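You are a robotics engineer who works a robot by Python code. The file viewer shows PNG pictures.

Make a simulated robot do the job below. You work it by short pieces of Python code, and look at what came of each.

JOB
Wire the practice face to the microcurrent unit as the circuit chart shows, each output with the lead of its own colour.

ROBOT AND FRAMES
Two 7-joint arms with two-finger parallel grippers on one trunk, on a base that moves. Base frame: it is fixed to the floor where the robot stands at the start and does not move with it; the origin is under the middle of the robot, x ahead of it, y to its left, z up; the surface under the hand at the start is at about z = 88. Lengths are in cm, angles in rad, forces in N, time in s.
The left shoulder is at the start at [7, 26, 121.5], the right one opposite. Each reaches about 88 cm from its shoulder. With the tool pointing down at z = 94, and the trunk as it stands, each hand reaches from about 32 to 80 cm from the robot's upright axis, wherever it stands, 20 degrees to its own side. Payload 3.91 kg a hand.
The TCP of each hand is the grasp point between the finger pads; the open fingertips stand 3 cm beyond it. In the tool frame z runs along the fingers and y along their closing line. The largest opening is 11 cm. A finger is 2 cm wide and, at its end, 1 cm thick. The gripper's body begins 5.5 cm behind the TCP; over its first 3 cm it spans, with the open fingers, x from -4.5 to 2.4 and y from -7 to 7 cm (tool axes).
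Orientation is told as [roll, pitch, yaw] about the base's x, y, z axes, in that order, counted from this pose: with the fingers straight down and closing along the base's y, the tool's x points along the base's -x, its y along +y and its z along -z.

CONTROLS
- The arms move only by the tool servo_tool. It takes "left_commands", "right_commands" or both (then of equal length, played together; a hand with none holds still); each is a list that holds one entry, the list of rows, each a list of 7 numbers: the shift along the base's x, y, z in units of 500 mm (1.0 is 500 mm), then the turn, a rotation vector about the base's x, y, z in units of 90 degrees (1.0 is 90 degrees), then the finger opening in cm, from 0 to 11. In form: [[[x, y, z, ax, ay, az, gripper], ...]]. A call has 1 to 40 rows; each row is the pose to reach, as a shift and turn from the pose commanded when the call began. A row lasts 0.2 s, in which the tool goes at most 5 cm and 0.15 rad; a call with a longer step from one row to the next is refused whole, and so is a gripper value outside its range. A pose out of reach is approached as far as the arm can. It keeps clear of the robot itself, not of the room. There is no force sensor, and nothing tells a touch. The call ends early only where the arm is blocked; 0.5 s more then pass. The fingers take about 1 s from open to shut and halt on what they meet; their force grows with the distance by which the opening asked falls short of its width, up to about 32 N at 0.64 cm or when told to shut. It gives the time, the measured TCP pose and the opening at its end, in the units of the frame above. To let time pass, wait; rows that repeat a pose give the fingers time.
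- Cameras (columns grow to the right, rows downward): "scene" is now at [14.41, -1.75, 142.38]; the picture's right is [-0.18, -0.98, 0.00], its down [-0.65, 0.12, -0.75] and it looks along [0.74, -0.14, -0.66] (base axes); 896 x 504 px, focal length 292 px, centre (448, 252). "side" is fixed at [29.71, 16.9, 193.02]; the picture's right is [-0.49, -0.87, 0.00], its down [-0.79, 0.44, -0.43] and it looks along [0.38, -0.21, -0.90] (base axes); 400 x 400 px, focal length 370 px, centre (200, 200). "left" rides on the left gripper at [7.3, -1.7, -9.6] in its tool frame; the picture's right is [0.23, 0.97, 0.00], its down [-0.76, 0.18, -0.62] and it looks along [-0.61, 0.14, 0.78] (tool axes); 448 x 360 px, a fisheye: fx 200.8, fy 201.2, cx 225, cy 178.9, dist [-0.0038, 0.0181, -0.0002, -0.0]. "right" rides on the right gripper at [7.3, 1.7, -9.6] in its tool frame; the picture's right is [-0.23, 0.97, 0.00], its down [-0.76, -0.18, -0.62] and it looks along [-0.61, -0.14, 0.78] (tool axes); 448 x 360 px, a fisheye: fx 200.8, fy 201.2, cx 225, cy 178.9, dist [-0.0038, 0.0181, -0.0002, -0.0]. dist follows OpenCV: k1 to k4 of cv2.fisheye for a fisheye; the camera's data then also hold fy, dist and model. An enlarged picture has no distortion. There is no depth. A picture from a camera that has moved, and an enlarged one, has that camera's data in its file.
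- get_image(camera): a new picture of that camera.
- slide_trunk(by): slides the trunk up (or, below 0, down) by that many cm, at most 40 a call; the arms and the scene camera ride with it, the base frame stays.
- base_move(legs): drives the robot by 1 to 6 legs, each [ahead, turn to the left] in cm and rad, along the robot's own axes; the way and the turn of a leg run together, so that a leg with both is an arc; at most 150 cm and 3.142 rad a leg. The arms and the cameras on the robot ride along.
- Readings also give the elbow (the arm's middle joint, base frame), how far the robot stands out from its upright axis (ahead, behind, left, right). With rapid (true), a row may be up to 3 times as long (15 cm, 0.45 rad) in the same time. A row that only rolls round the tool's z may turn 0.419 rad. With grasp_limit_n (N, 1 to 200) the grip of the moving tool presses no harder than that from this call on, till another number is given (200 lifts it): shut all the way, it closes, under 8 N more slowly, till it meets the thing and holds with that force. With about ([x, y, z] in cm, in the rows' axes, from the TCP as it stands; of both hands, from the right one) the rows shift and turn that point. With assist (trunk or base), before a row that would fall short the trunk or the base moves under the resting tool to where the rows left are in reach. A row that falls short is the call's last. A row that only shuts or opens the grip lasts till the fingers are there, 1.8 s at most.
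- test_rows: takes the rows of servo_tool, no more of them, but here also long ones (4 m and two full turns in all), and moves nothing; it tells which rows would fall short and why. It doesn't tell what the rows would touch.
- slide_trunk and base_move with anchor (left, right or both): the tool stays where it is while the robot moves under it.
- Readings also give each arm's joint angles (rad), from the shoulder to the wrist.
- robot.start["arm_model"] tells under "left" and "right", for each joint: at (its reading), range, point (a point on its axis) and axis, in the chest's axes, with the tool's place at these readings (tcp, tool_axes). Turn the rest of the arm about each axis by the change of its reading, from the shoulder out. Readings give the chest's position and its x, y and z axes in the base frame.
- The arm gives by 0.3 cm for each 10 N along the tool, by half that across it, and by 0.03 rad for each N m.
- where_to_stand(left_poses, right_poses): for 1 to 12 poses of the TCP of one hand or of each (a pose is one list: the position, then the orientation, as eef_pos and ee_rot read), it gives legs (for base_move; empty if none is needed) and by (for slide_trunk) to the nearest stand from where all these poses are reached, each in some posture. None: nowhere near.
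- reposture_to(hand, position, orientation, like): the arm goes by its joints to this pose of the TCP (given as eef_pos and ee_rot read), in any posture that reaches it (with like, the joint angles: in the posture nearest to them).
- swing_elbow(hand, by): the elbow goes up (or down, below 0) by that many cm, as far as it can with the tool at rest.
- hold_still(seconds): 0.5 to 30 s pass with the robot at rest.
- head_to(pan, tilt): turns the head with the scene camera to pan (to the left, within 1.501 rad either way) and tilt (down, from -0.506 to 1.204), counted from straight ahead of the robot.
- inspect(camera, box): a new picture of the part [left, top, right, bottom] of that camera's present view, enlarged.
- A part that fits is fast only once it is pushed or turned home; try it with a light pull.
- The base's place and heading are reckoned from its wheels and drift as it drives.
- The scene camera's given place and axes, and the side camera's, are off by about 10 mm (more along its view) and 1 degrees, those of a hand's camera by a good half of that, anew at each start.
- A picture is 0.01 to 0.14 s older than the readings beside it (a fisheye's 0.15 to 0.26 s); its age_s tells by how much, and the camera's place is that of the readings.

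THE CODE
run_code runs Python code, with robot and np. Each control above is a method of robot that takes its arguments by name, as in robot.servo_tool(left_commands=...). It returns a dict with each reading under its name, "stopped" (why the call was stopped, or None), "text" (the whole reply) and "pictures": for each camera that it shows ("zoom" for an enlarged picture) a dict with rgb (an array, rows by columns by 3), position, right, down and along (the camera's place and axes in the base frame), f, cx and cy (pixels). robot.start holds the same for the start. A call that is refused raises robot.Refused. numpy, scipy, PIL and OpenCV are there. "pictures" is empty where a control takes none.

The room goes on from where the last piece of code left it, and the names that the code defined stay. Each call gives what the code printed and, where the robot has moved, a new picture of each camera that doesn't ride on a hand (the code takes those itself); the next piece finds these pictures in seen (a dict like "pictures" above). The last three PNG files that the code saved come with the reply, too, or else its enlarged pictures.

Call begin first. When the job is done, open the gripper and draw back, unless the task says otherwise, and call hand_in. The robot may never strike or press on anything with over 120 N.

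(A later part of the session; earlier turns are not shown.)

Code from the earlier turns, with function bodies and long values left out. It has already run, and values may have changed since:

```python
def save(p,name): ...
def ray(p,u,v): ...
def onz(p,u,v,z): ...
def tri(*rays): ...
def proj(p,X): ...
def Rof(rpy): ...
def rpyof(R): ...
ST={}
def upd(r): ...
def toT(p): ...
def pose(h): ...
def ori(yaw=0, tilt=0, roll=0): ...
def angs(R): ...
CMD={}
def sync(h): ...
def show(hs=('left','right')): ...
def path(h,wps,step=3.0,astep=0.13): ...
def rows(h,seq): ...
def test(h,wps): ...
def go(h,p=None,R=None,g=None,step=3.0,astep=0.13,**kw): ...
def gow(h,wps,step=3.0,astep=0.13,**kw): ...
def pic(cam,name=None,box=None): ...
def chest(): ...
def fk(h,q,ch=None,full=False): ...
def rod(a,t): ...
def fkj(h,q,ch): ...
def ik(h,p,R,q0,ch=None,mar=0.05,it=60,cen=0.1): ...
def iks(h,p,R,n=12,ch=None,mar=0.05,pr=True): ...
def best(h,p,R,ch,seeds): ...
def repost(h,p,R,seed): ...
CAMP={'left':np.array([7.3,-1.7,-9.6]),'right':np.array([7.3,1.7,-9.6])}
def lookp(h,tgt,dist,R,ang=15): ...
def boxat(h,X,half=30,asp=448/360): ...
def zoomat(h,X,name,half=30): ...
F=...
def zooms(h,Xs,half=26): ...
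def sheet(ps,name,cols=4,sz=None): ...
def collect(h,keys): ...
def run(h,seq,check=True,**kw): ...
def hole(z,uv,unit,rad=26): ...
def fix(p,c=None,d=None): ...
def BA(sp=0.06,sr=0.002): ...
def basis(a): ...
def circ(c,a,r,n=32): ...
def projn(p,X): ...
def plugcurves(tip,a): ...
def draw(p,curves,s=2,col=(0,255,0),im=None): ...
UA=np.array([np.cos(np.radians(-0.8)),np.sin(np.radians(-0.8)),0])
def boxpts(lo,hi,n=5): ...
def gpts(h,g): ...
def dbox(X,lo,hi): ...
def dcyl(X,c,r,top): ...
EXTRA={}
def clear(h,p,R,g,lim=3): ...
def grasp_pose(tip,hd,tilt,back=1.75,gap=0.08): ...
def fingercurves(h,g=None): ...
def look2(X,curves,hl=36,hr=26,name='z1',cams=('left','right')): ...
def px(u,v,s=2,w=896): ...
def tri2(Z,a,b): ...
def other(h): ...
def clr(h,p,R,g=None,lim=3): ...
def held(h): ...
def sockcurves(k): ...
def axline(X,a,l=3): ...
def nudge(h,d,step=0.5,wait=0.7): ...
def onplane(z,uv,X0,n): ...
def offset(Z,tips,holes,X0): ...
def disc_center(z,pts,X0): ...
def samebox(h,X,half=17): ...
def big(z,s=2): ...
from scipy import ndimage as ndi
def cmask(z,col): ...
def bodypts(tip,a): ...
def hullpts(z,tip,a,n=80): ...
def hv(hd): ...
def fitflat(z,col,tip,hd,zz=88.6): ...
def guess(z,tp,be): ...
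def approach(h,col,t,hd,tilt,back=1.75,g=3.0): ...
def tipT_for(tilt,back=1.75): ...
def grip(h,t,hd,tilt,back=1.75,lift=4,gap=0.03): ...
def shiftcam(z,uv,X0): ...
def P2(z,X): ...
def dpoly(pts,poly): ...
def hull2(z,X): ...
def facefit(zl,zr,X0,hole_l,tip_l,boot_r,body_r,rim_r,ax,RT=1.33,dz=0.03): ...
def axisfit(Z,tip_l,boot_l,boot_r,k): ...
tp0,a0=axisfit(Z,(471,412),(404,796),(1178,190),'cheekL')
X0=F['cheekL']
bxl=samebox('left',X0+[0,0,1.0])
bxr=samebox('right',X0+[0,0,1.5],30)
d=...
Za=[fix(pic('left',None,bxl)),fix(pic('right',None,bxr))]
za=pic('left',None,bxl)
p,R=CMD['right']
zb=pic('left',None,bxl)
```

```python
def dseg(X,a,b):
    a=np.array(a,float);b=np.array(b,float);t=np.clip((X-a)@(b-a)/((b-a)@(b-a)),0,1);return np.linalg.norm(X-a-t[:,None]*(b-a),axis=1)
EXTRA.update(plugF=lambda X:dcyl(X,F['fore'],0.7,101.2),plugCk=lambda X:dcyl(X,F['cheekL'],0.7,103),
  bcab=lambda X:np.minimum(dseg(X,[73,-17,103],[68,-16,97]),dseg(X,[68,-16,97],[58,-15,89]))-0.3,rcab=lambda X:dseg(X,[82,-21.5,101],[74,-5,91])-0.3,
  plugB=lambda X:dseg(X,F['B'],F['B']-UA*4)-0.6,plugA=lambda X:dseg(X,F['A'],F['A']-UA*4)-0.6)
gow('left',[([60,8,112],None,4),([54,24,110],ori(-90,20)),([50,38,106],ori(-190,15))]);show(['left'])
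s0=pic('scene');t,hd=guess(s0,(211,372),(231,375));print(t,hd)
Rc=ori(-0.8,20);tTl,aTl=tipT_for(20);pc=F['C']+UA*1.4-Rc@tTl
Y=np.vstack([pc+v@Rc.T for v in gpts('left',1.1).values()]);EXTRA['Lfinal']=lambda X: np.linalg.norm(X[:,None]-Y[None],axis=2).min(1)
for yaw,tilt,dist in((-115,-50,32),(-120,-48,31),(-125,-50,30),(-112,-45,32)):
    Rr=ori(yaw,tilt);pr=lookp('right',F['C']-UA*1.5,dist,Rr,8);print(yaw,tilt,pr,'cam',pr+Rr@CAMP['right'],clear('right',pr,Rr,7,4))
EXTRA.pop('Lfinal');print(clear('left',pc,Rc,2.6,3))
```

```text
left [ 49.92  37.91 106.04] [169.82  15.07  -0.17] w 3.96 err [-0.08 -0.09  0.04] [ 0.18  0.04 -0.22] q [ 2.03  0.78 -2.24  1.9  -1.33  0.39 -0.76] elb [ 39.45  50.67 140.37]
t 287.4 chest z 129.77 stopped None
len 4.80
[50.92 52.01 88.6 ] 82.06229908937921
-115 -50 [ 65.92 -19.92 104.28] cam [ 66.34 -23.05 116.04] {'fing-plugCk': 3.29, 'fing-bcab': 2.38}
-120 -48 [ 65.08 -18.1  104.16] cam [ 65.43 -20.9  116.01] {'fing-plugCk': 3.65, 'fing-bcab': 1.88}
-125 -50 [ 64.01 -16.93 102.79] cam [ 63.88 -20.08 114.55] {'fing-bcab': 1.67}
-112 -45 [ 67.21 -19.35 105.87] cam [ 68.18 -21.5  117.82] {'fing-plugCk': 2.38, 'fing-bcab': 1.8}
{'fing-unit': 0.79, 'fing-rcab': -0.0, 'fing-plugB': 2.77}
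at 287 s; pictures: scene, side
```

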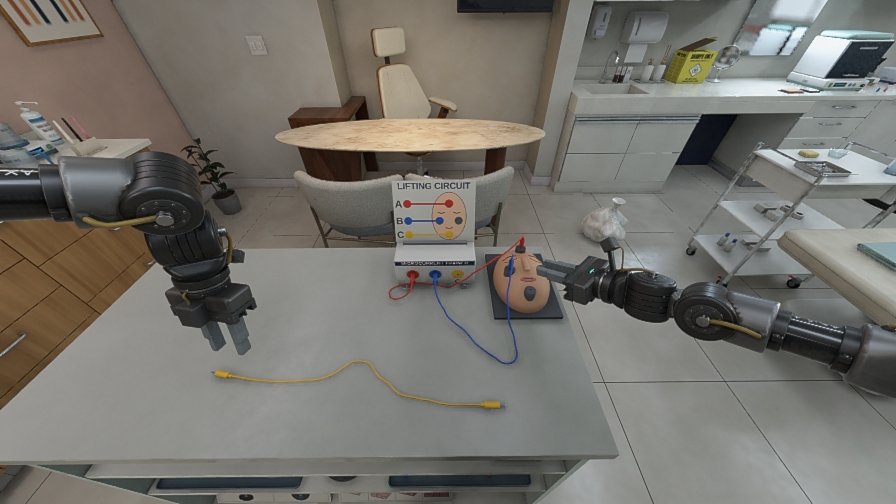

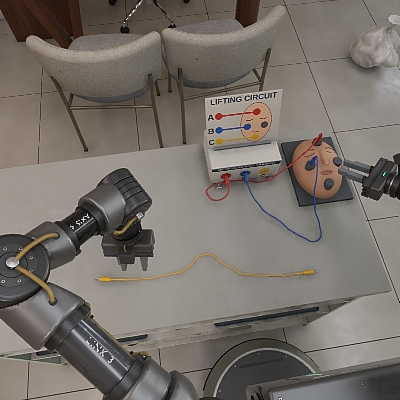

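```python
Rr=ori(-116,-50);pr=lookp('right',F['C']-UA*1.5,33,Rr,16);print(pr,clr('right',pr,Rr,9,5))
gow('right',[(CMD['right'][0]+[-1,-2,6],None,9),(pr,Rr,9)],step=2);upd(robot.hold_still(seconds=0.8));show(['right'])
zr=fix(zooms('right',[F['C']+[-2,-1,0]],50)[0]);zs_=zooms('scene',[F['C']+[-2,-1,0]],32)[0]
def skel(z,col):
    m=cmask(z,col);d=ndi.distance_transform_edt(m);r=(d>=ndi.maximum_filter(d,3)-0.3)&(d>1.5);v,u=np.nonzero(r);return np.c_[u,v].astype(float)
sheet([big(zr),zs_['rgb']],'z1')
```

```text
[ 66.94 -17.09 107.86] {'fing-plugCk': 2.67, 'fing-bcab': 2.12}
right [ 66.85 -17.21 107.9 ] [-115.91  -50.13    0.17] w 8.97 err [-0.09 -0.12  0.04] [ 0.07 -0.16 -0.04] q [ 1.49  0.83 -1.6   1.75 -0.63  0.11 -1.75] elb [ 40.79 -51.87 126.98]
t 290.6 chest z 129.47 stopped None
at 291 s; pictures: scene, side, z1.png
```

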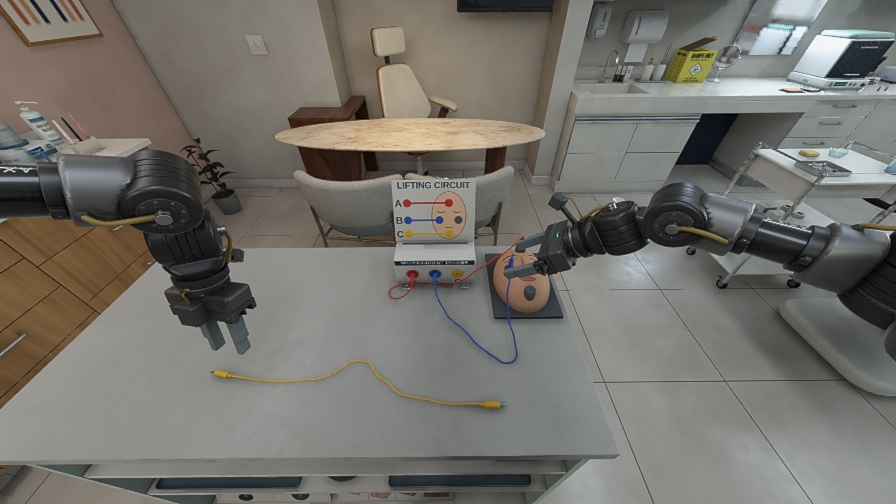

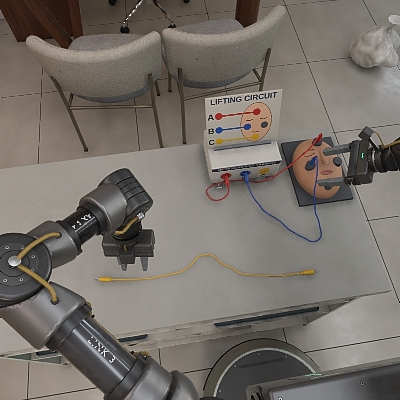

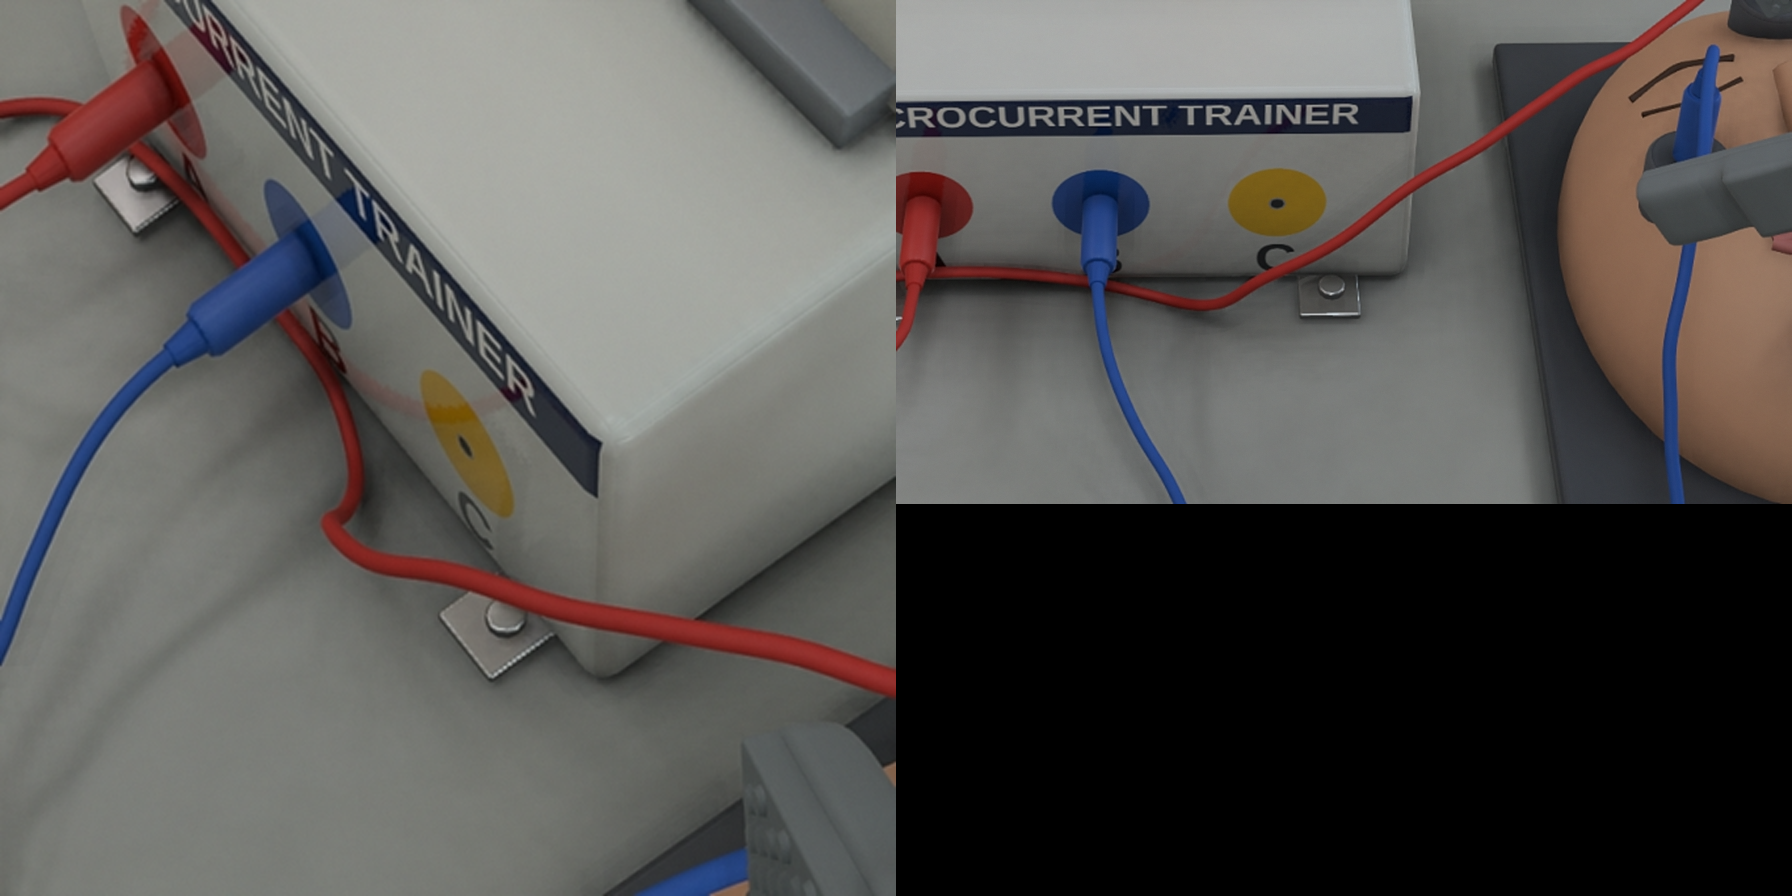

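```python
zS=dict(zs_);o,dv=ray(zS,1277-896,203);w=F['C']-o;zS['position']=o+(w-(w@dv)*dv)
zR=shiftcam(zr,(465,446),F['C'])
def dense(P,n=60):
    P=np.array(P,float);return np.vstack([P[i]+(P[i+1]-P[i])*t for i in range(len(P)-1) for t in np.linspace(0,1,n,endpoint=False)])
cr=dense([(290,325),(330,380),(350,430),(355,480),(348,508),(331,522),(345,545),(375,563),(430,569),(500,589),(600,617),(700,634),(800,655),(895,683)],20)
rr=[ray(zR,*px(*c)) for c in cr]
for c in[(1160,297),(1210,304),(1245,290),(1280,270),(1320,251),(1360,224),(1400,194),(1450,166),(1500,133)]:
    r1=ray(zS,c[0]-896,c[1]);res=[tri(r1,r2) for r2 in rr];e=np.array([x[1].sum() for x in res])
    loc=[i for i in range(1,len(e)-1) if e[i]<=e[i-1] and e[i]<=e[i+1] and e[i]<0.3];print(c,[res[i][0] for i in loc])
```

```text
(1160, 297) [array([76.09,  0.49, 88.26])]
(1210, 304) [array([74.89, -1.31, 89.21])]
(1245, 290) [array([73.95, -2.51, 90.98])]
(1280, 270) [array([73.6 , -3.69, 92.37])]
(1320, 251) [array([73.48, -5.01, 93.44])]
(1360, 224) [array([73.64, -6.31, 94.58])]
(1400, 194) [array([73.83, -7.59, 95.82])]
(1450, 166) [array([74.62, -9.27, 96.33])]
(1500, 133) [array([ 74.84, -10.84,  97.66])]
at 291 s; pictures: none, as the robot has not moved
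```

```python
pg,Rg=grasp_pose(t+[0.5,-0.5,0],hd,20)
wp=[([50,42,104],ori(-235,18),4),(pg+[0,0,10],Rg,4),(pg+[0,0,6],Rg,4)]
test('left',wp+[(pg,Rg)])
gow('left',wp);upd(robot.hold_still(seconds=0.7));show(['left'])
z=zooms('left',[t-hv(hd)*2.5],50)[0];save(z,'z1.png')
```

```text
every row is in reach
left [50.8 47.5 97.2] [82.22 19.88 -0.  ] w 3.96 err [-0.04  0.13  0.03] [-0.12  0.02  0.16] q [ 1.89  0.87 -2.38  1.95 -1.24 -0.24 -2.26] elb [ 38.15  53.75 135.65]
t 294.7 chest z 129.69 stopped None
at 295 s; pictures: scene, side, z1.png
```

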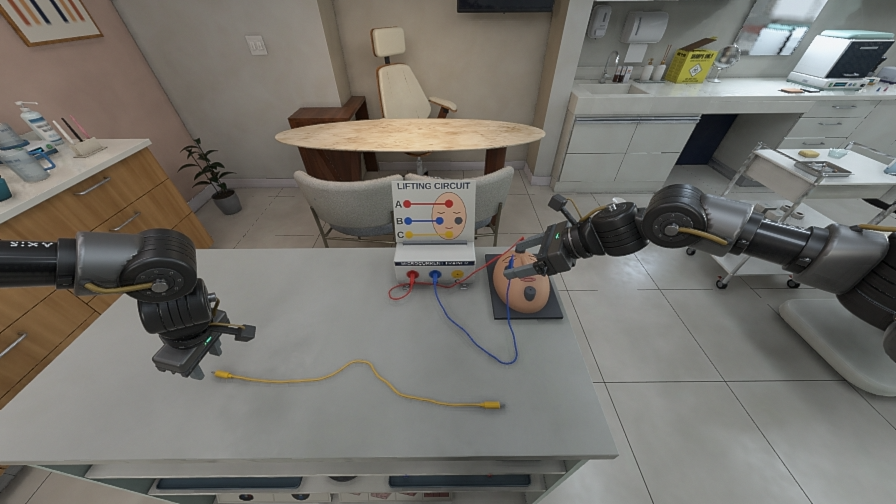

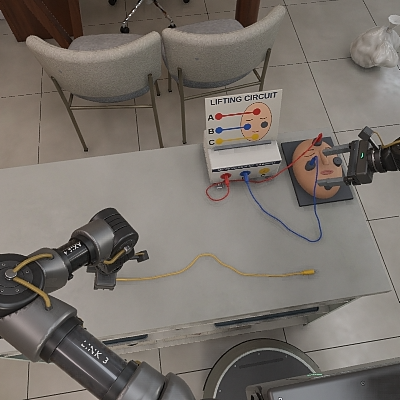

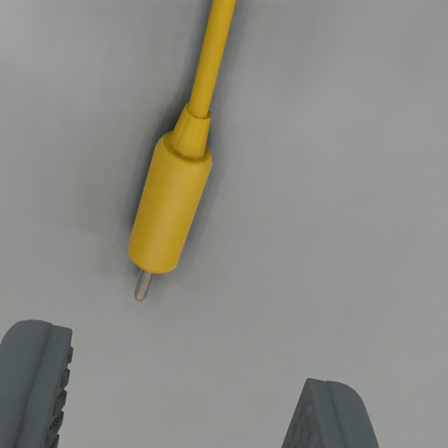

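```python
t0,h0=fitflat(z,'yellow',*guess(z,(139,300),(198,112)))
t,hd,im0=approach('left','yellow',t0,h0,20)
assert np.linalg.norm(t-t0)<0.3
im1=grip('left',t,hd,20,lift=4,gap=0.05)
sheet([im0,im1],'z1')
assert 0.9<ST['left_gripper_width']<1.3
wp=[([51,38,103],ori(-260,18)),([52,32,105],ori(-180,12)),([54,26,105],ori(-100,15)),([60,14,104],ori(-30,20))]
gow('left',wp,step=2,astep=0.12);show(['left'])
```

```text
len 5.16
tip [52.4  51.56 88.6 ] hd 78.4 med res 0.42
left [51.54 47.65 91.91] [78.44 19.82  0.23] w 2.97 err [-0.02  0.18 -0.06] [-0.13  0.25  0.14] q [ 1.71  0.88 -2.29  1.85 -1.2  -0.34 -2.38] elb [ 38.42  53.68 130.77]
t 296.8 chest z 129.56 stopped None
tip [52.45 51.71 88.6 ] hd 78.2 med res 0.57
left [51.52 47.64 91.07] [78.44 19.82  0.23] w 2.97 err [-0.06  0.1  -0.07] [-0.13  0.25  0.25] q [ 1.68  0.89 -2.27  1.84 -1.2  -0.34 -2.39] elb [ 38.55  54.18 129.96]
t 298.3 chest z 129.09 stopped None
left [51.56 47.64 91.05] [78.44 19.82  0.23] w 1.03 err [-0.01  0.09 -0.09] [-0.13  0.25  0.25] q [ 1.68  0.89 -2.27  1.84 -1.2  -0.34 -2.39] elb [ 38.55  54.18 129.96]
t 299.6 chest z 129.09 stopped None
left [51.61 47.63 95.12] [78.44 19.82  0.23] w 1.03 err [ 0.03  0.09 -0.02] [-0.13  0.25  0.25] q [ 1.78  0.91 -2.25  1.9  -1.29 -0.29 -2.37] elb [ 37.28  54.55 132.35]
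t 301.5 chest z 129.09 stopped None
left hand would fall short: row 31, 32, 33, 34, 35, 36, 37, 38, 39, 40 (row 31: joint 3, 7 at its end (1 is at the shoulder); short by 0.1 cm and 1.85 rad; another posture of the arm reaches the last pose; with assist the robot looks for a place from which the rows are in reach)
Traceback (most recent call last):
  File "code85", line 8, in <module>
    gow('left',wp,step=2,astep=0.12);show(['left'])
    ~~~^^^^^^^^^^^^^^^^^^^^^^^^^^^^^
  File "code6", line 45, in gow
    def gow(h,wps,step=3.0,astep=0.13,**kw): return run(h,path(h,wps,step,astep),**kw)
                                                    ~~~^^^^^^^^^^^^^^^^^^^^^^^^^^^^^^^
  File "code18", line 7, in run
    if 'every row is in reach' not in t: print(t); raise RuntimeError('not in reach')
                                                   ^^^^^^^^^^^^^^^^^^^^^^^^^^^^^^^^^^
RuntimeError: not in reach
at 302 s; pictures: scene, side, z1.png
```

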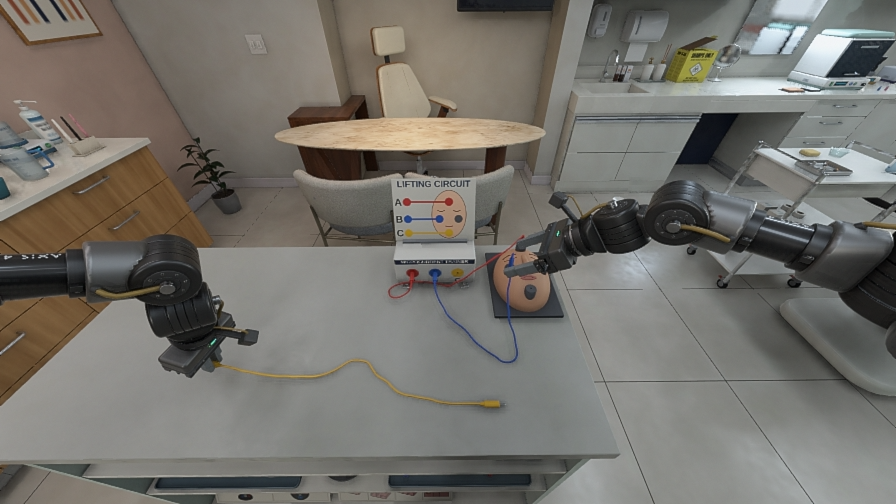

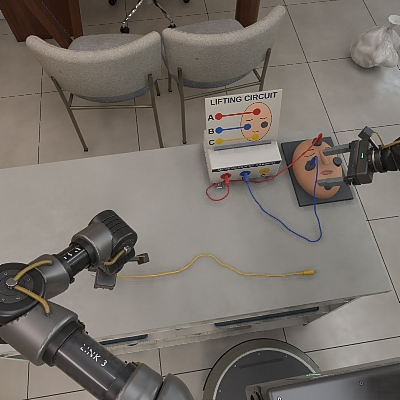

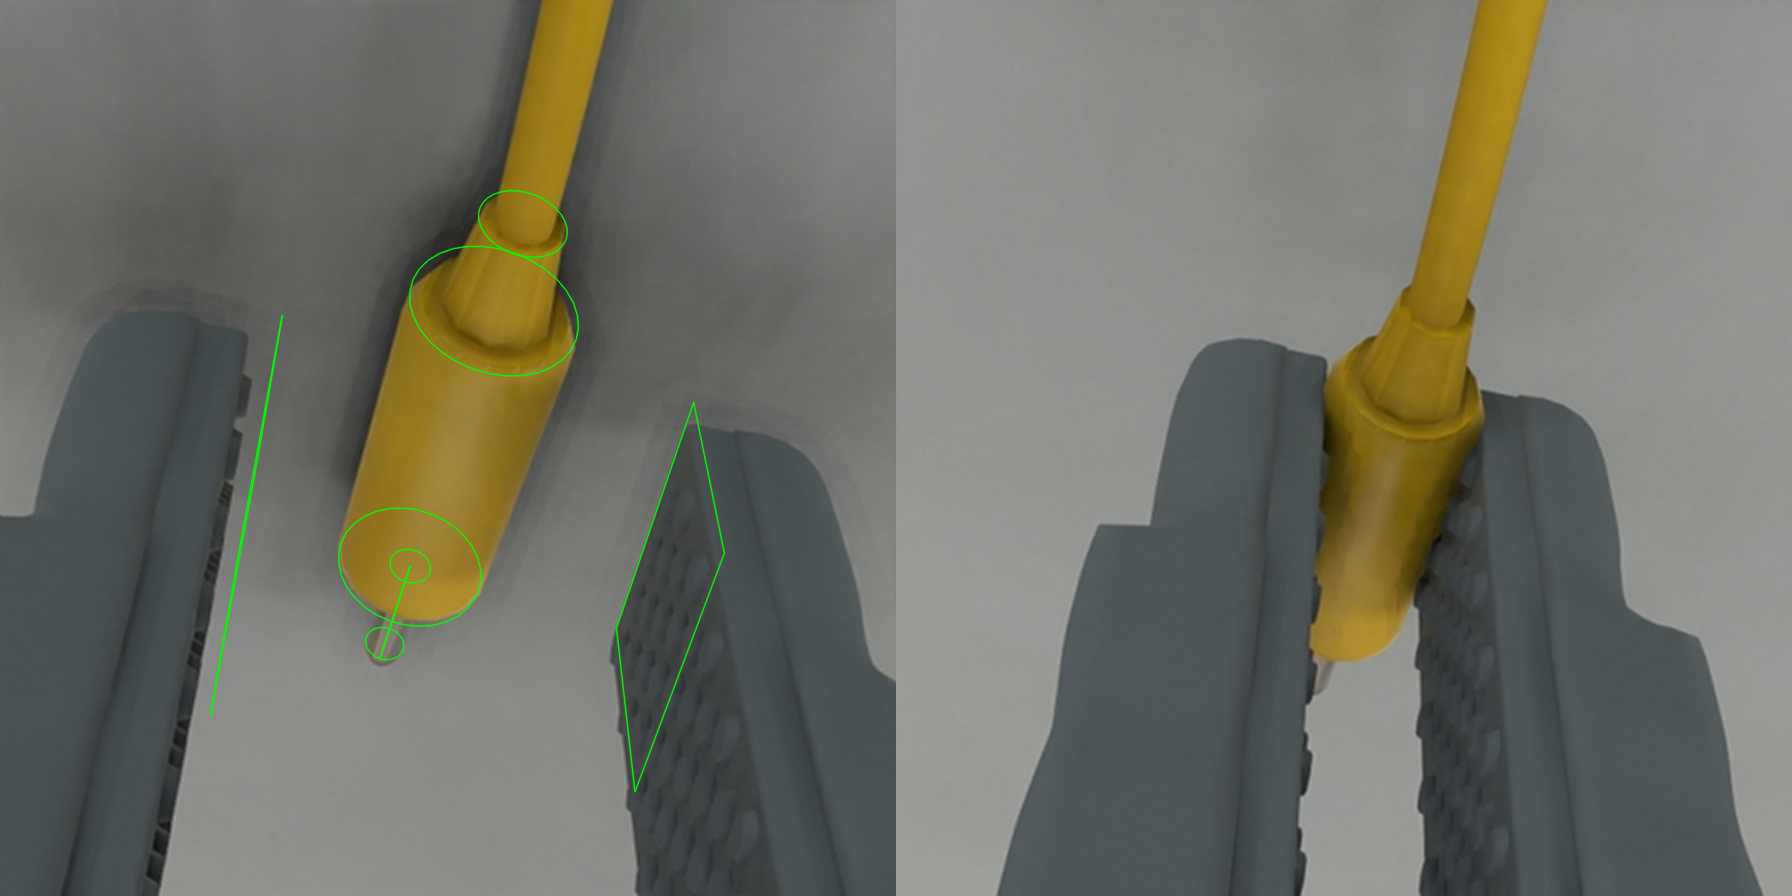

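```python
for w in wp: gow('left',[w],step=2,astep=0.12);show(['left'])
z=pic('left','z1',[170,100,270,200])
```

```text
left [ 50.9   38.06 103.06] [99.98 17.93 -0.06] w 1.03 err [-0.1   0.06  0.06] [-0.06 -0.07 -0.04] q [ 1.99  0.66 -2.29  2.04 -1.34  0.06 -1.71] elb [ 41.97  47.5  140.02]
t 303.6 chest z 129.3 stopped None
left [ 52.04  32.   105.05] [-179.92   11.8     0.34] w 1.03 err [ 0.04 -0.    0.05] [-0.34 -0.2   0.15] q [ 1.96  0.7  -2.14  1.89 -1.27  0.37 -0.45] elb [ 41.49  48.65 139.21]
t 306.6 chest z 129.23 stopped None
left [ 54.06  26.08 105.16] [-100.04   15.18    0.17] w 1.03 err [0.06 0.08 0.16] [-0.21 -0.13  0.01] q [ 1.83  0.8  -1.91  1.96 -1.14  0.26  1.  ] elb [ 40.16  51.24 135.68]
t 309.5 chest z 128.98 stopped None
left [ 59.94  13.92 103.97] [-29.97  20.    -0.23] w 1.03 err [-0.06 -0.08 -0.03] [-0.18  0.11 -0.04] q [ 1.72  0.48 -1.81  1.94 -1.15 -0.21  2.48] elb [ 47.44  41.02 133.78]
t 312.3 chest z 129.32 stopped None
at 312 s; pictures: scene, side, z1.png
```

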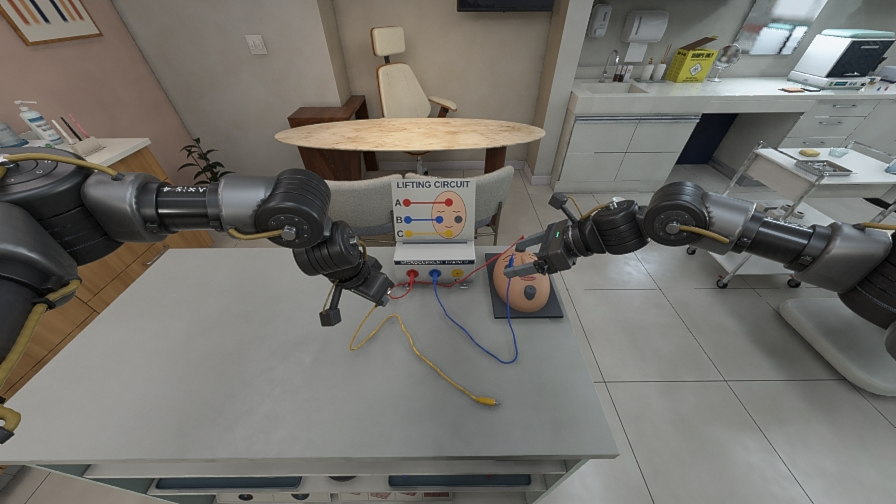

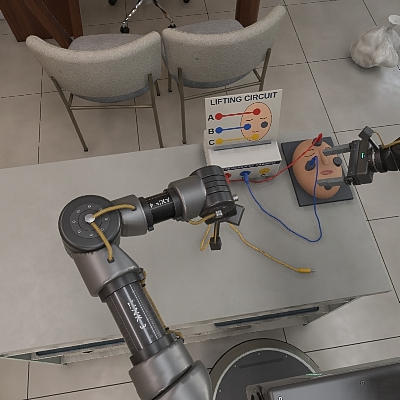

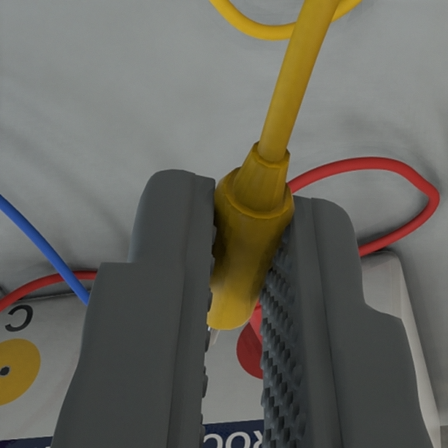

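```python
tipT,axT=tipT_for(20);Rc=ori(-0.8,20);pc=F['C']-UA*1.0+[0,0,4.0]-Rc@tipT;print(pc)
wp=[([66,3,102],ori(-8,20)),(pc+[-2,0,1],Rc),(pc,Rc)]
for pp,RR,g in path('left',wp)[::2]: print(clr('left',pp,RR,1.1,2.5),end='')
test('left',wp+[(F['C']+UA*2.0-Rc@tipT,Rc)])
gow('left',wp,step=1.5);upd(robot.hold_still(seconds=0.8));show()
Z=look2(F['C']-UA*2+[0,0,2.5],[],45,36)
```

```text
[71.71 -3.59 98.83]
{}{}{}{}{}every row is in reach
left [71.76 -3.69 98.87] [-0.97 20.05  0.17] w 1.03 err [ 0.04 -0.1   0.04] [ 0.16 -0.06 -0.12] q [ 1.58 -0.23 -1.9   0.85 -1.16 -0.08  2.66] elb [ 49.07  14.91 128.93]
right [ 66.86 -17.22 107.89] [-115.97  -50.08    0.17] w 8.97 err [-0.08 -0.13  0.03] [ 0.02 -0.13 -0.1 ] q [ 1.5   0.83 -1.6   1.75 -0.63  0.11 -1.75] elb [ 40.57 -51.89 127.24]
t 317.2 chest z 129.37 stopped None
at 317 s; pictures: scene, side, z1.png
```

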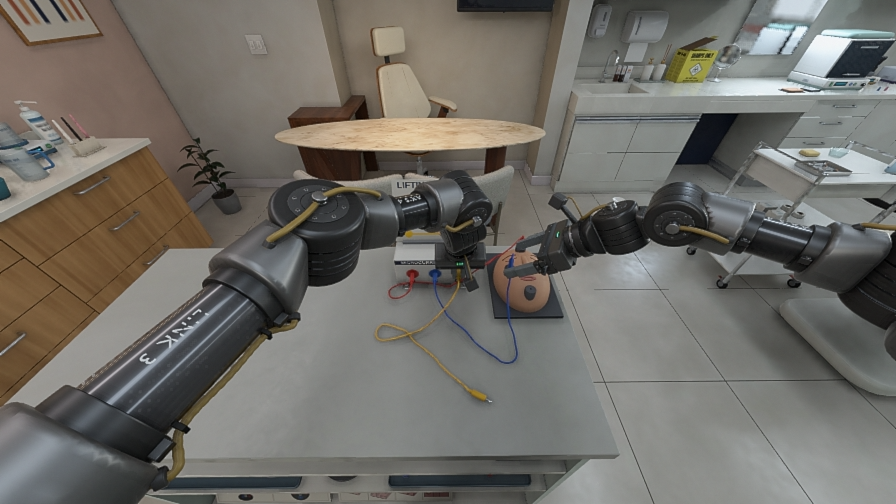

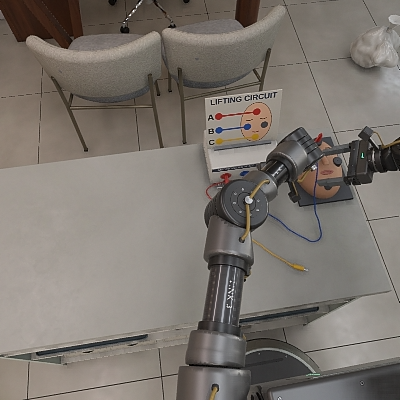

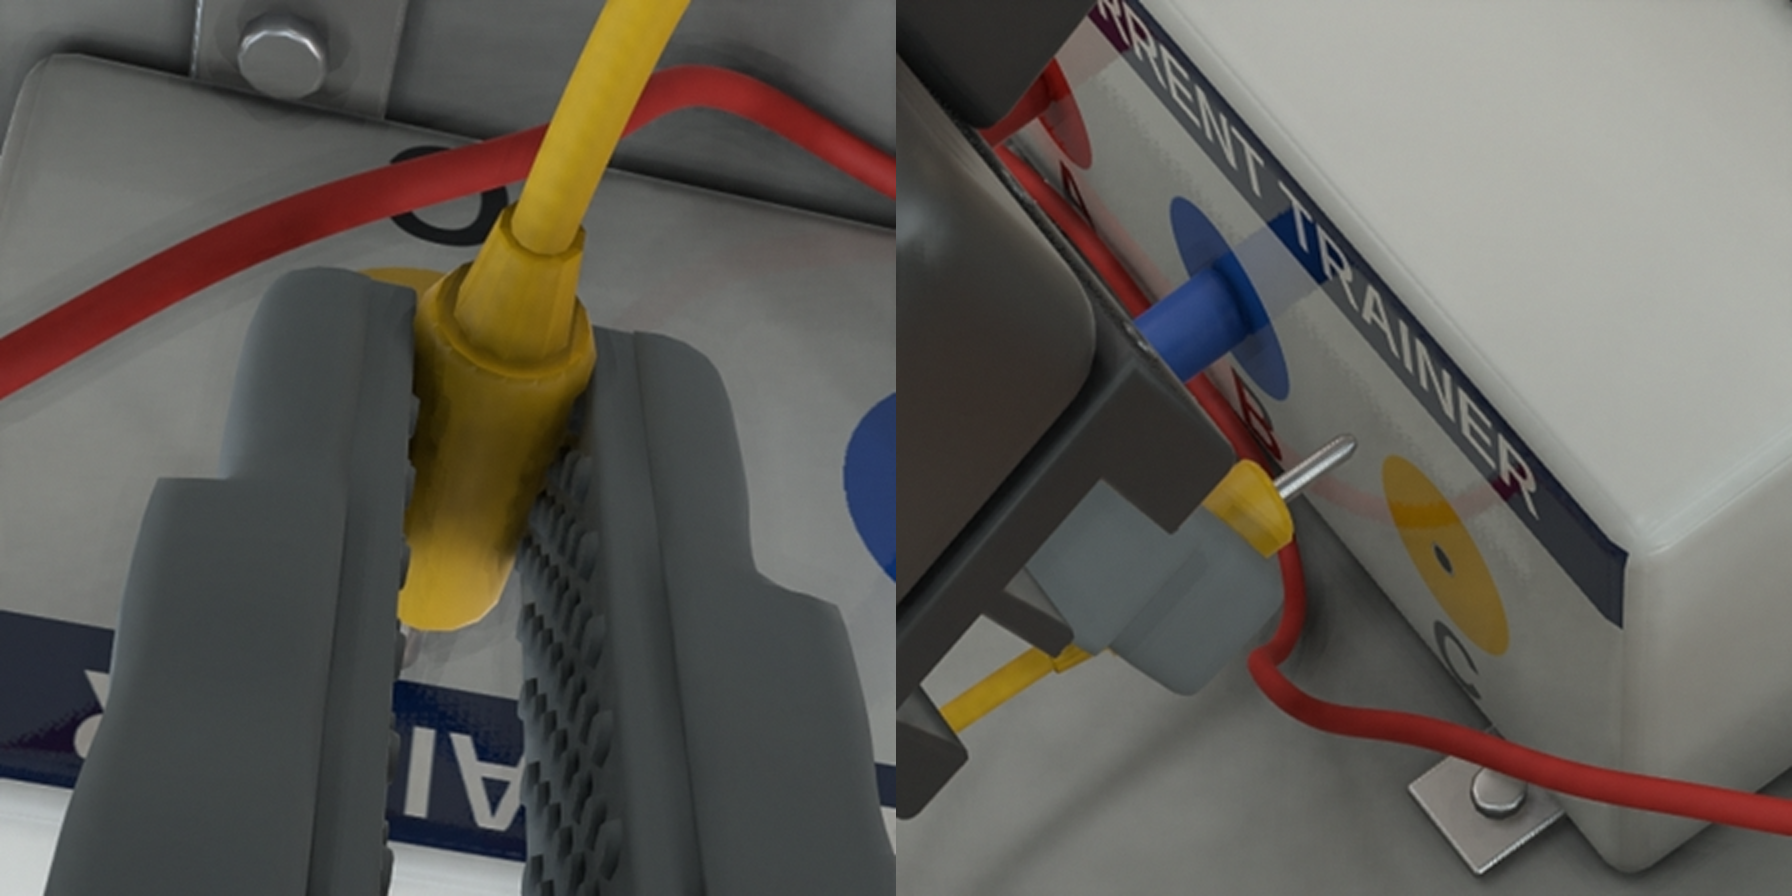

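```python
tp,e=tri2(Z,(402,660),(1354,439));be,e2_=tri2(Z,(546,228),(1053,659));print(tp,e,be,e2_,(tp-be)/np.linalg.norm(tp-be),np.linalg.norm(tp-be),held('left'))
print('hole ray miss',onplane(Z[1],px(1443,559),F['C'],UA)-F['C'])
gapu=(F['C']-tp)@UA;print(gapu)
nudge('left',UA*(gapu-0.6),step=0.3,wait=0)
nudge('left',[0,0,-2.6],step=0.3)
Z=look2(F['C']-UA*2+[0,0,0.8],[],45,30)
```

```text
[75.79 -3.75 96.21] [0.03 0.03] [70.7  -3.66 96.1 ] [0.03 0.03] [ 1.   -0.02  0.02] 5.095967306387286 (array([75.93, -3.75, 96.3 ]), array([ 1.  , -0.02,  0.  ]))
hole ray miss [-0.   -0.19  0.34]
1.0976666041399723
left [72.18 -3.58 98.82] [-0.97 20.17  0.17] w 1.03 err [-0.03  0.02 -0.01] [ 0.16 -0.17 -0.12] q [ 1.58 -0.23 -1.91  0.82 -1.16 -0.07  2.64] elb [ 48.82  14.29 129.18]
t 318.2 chest z 129.37 stopped None
left [72.07 -3.63 96.37] [-0.97 20.05  0.17] w 1.03 err [-0.14 -0.03  0.14] [ 0.16 -0.06 -0.12] q [ 1.53 -0.24 -1.88  0.78 -1.15 -0.12  2.6 ] elb [ 48.88  14.52 126.53]
t 321.1 chest z 128.75 stopped None
at 321 s; pictures: scene, side, z1.png
```

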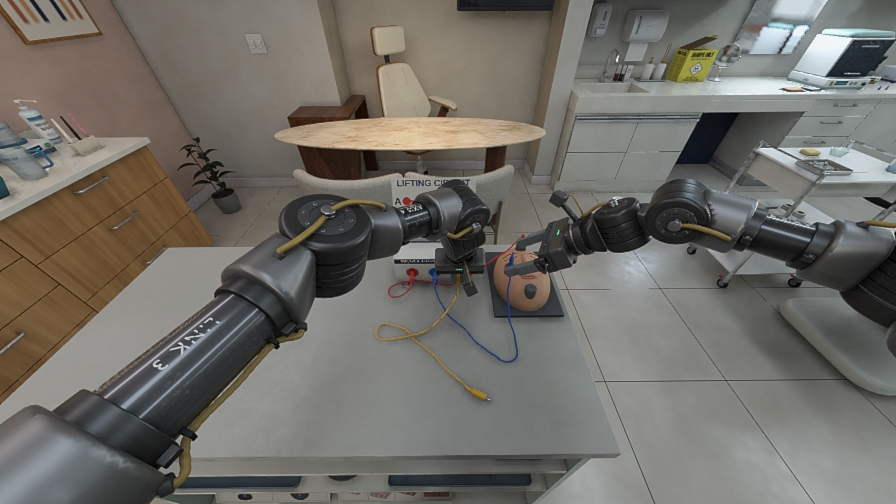

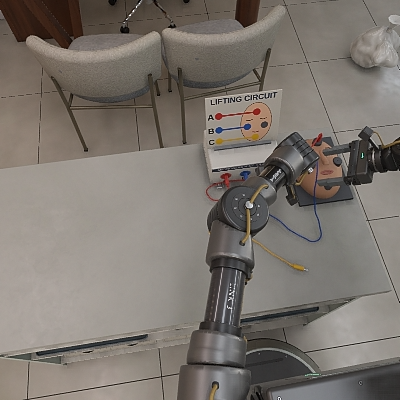

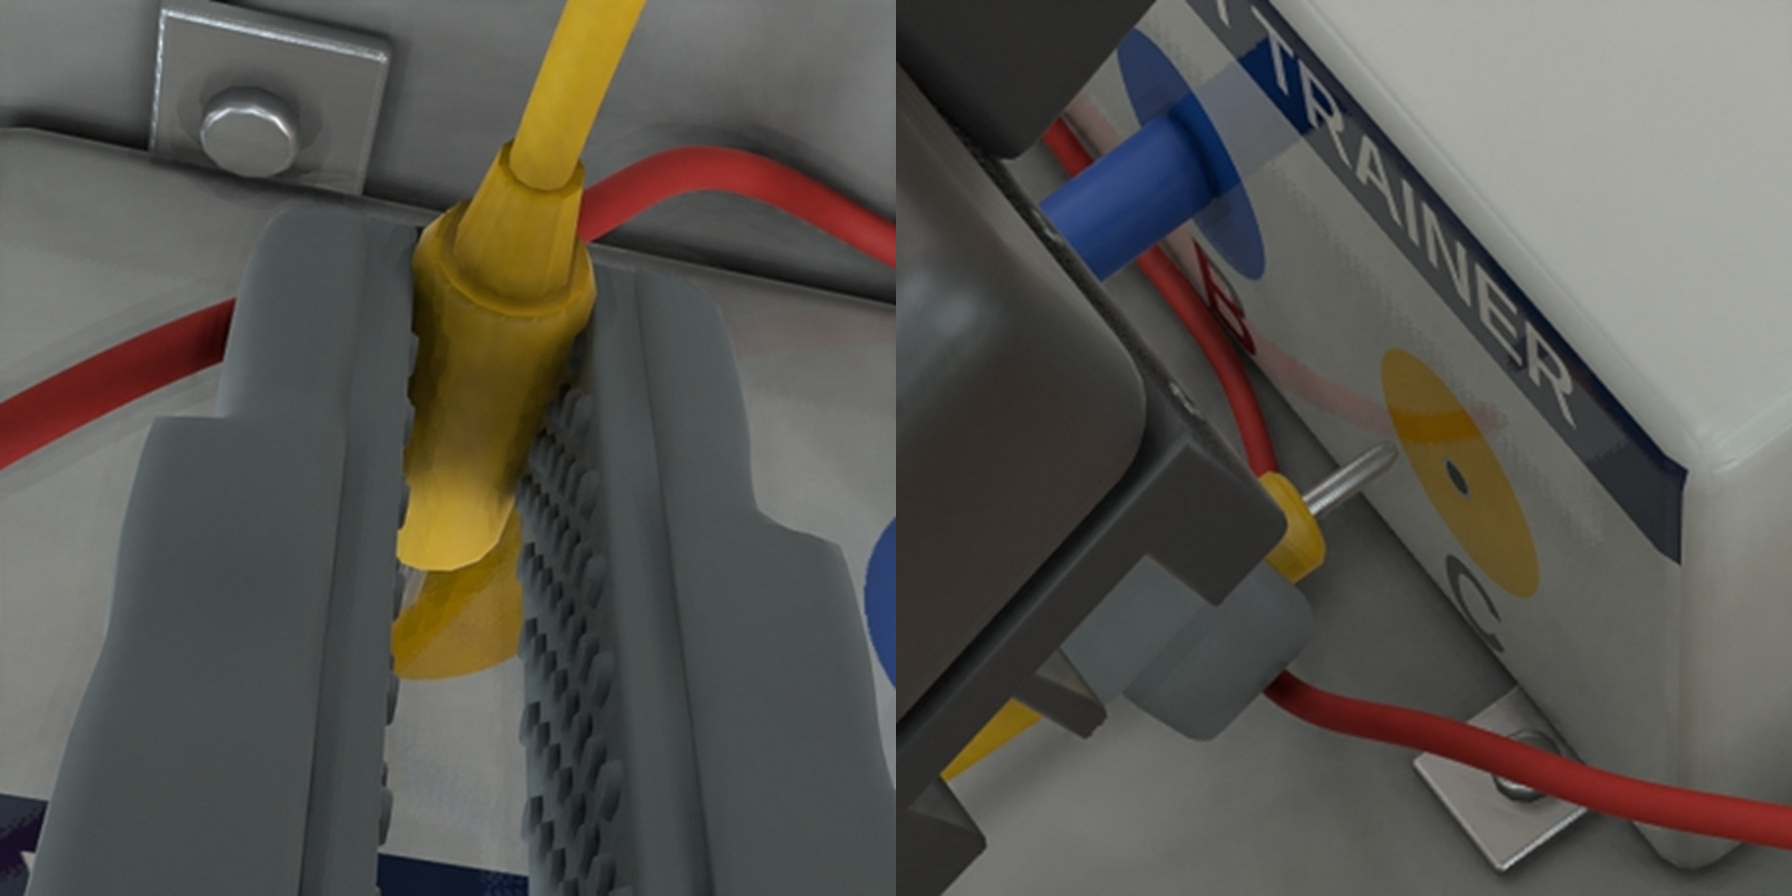

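```python
tipT=np.array([-2.93,0,3.87])
p,R=CMD['left'];tipc=p+R@tipT;Rn=ori(-0.8,19.1)
go('left',tipc+[0,0,-1.35]-Rn@tipT,Rn,step=0.25);upd(robot.hold_still(seconds=0.8));show(['left'])
Z=look2(F['C']-UA*0.9,[],26,18)
```

```text
left [72.18 -3.54 95.01] [-0.92 19.14  0.11] w 1.03 err [-0.07  0.05  0.06] [ 0.11 -0.04 -0.08] q [ 1.51 -0.26 -1.89  0.72 -1.14 -0.1   2.57] elb [ 48.35  13.72 125.34]
t 323.5 chest z 128.75 stopped None
at 324 s; pictures: scene, side, z1.png
```

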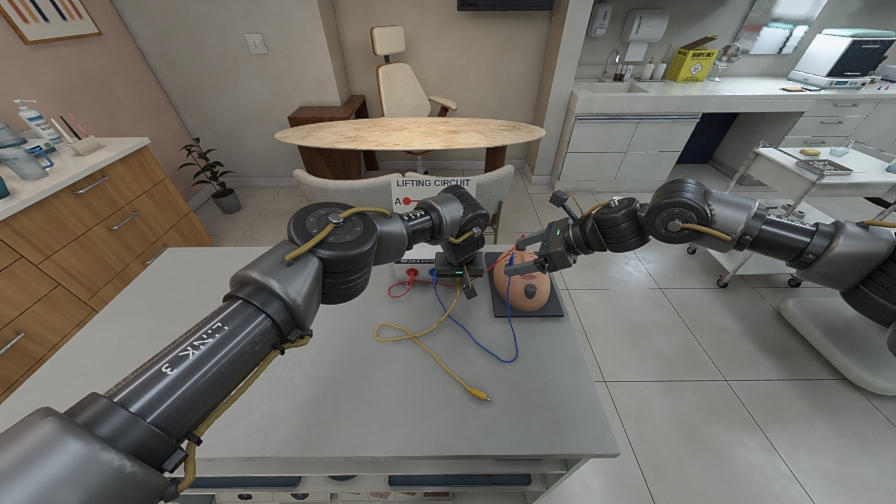

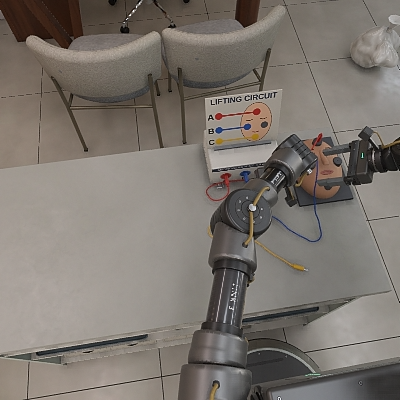

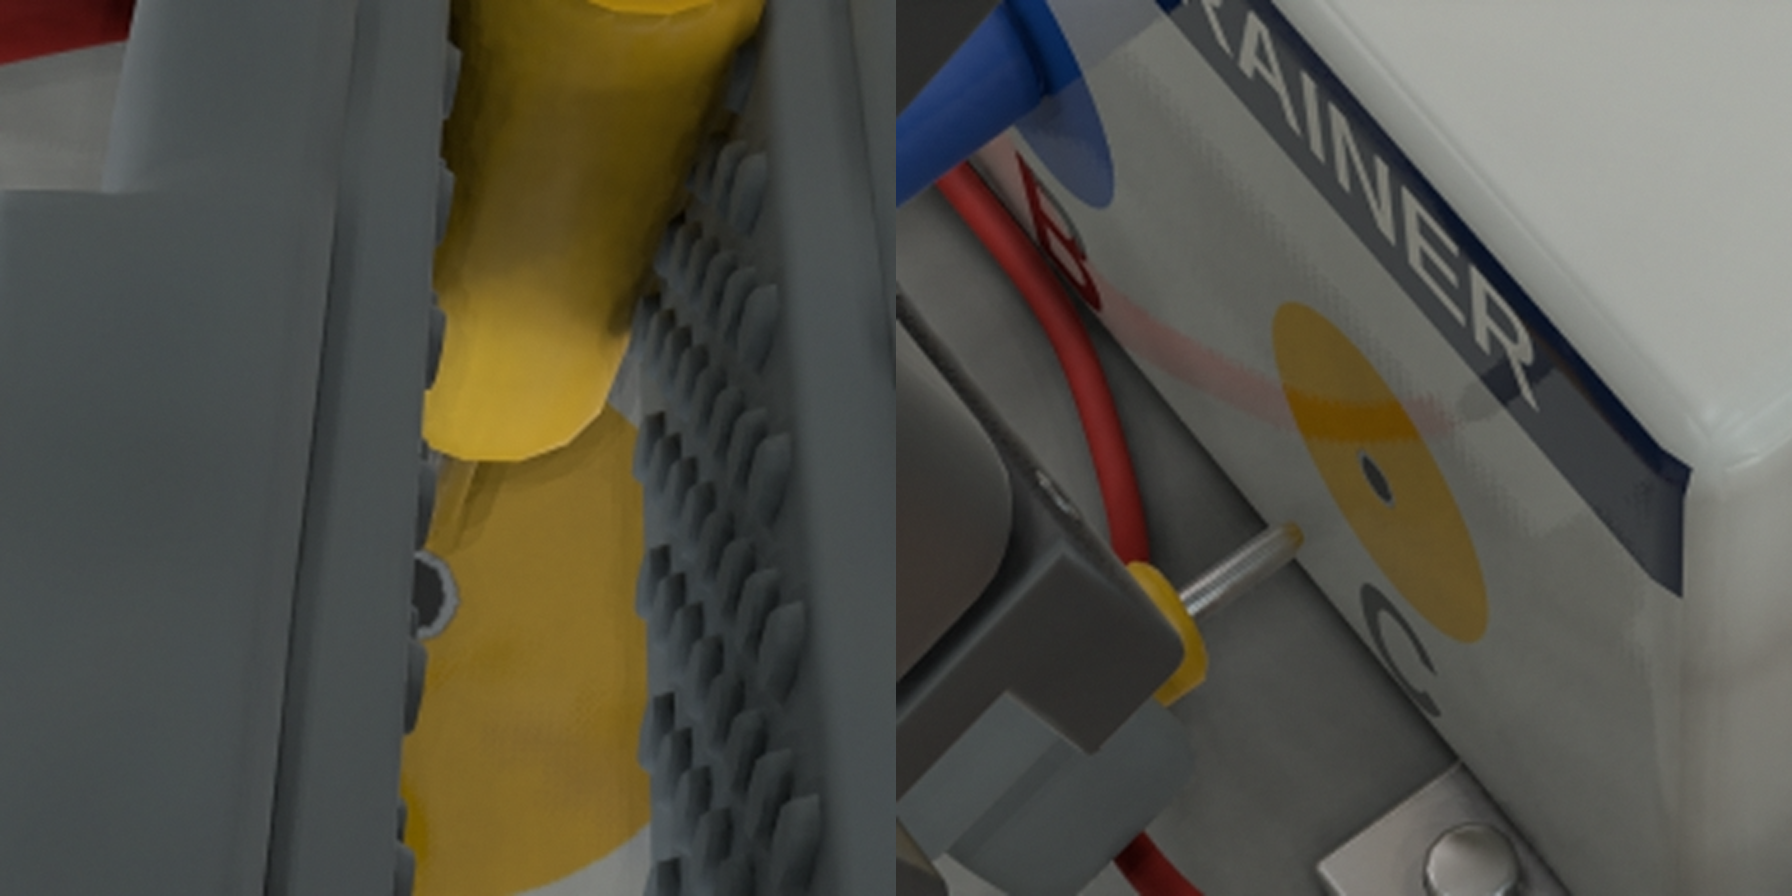

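```python
d,Zs=offset(Z,[(420,522),(1302,533)],[(401,593),(1378,480)],F['C'])
lat=d-UA*(d@UA);print(lat)
nudge('left',lat+UA*(d@UA-0.28),step=0.25)
Z=look2(F['C']-UA*0.9,[],26,18)
```

```text
hole-tip [ 0.88  0.04 -0.13] res [0.02 0.02]
[ 0.    0.05 -0.13]
left [72.79 -3.57 94.85] [-0.92 19.14  0.11] w 1.03 err [-0.07 -0.01  0.04] [ 0.11 -0.04 -0.08] q [ 1.5  -0.28 -1.91  0.66 -1.13 -0.07  2.54] elb [ 48.29  12.97 125.5 ]
t 325.3 chest z 128.75 stopped None
at 325 s; pictures: scene, side, z1.png
```

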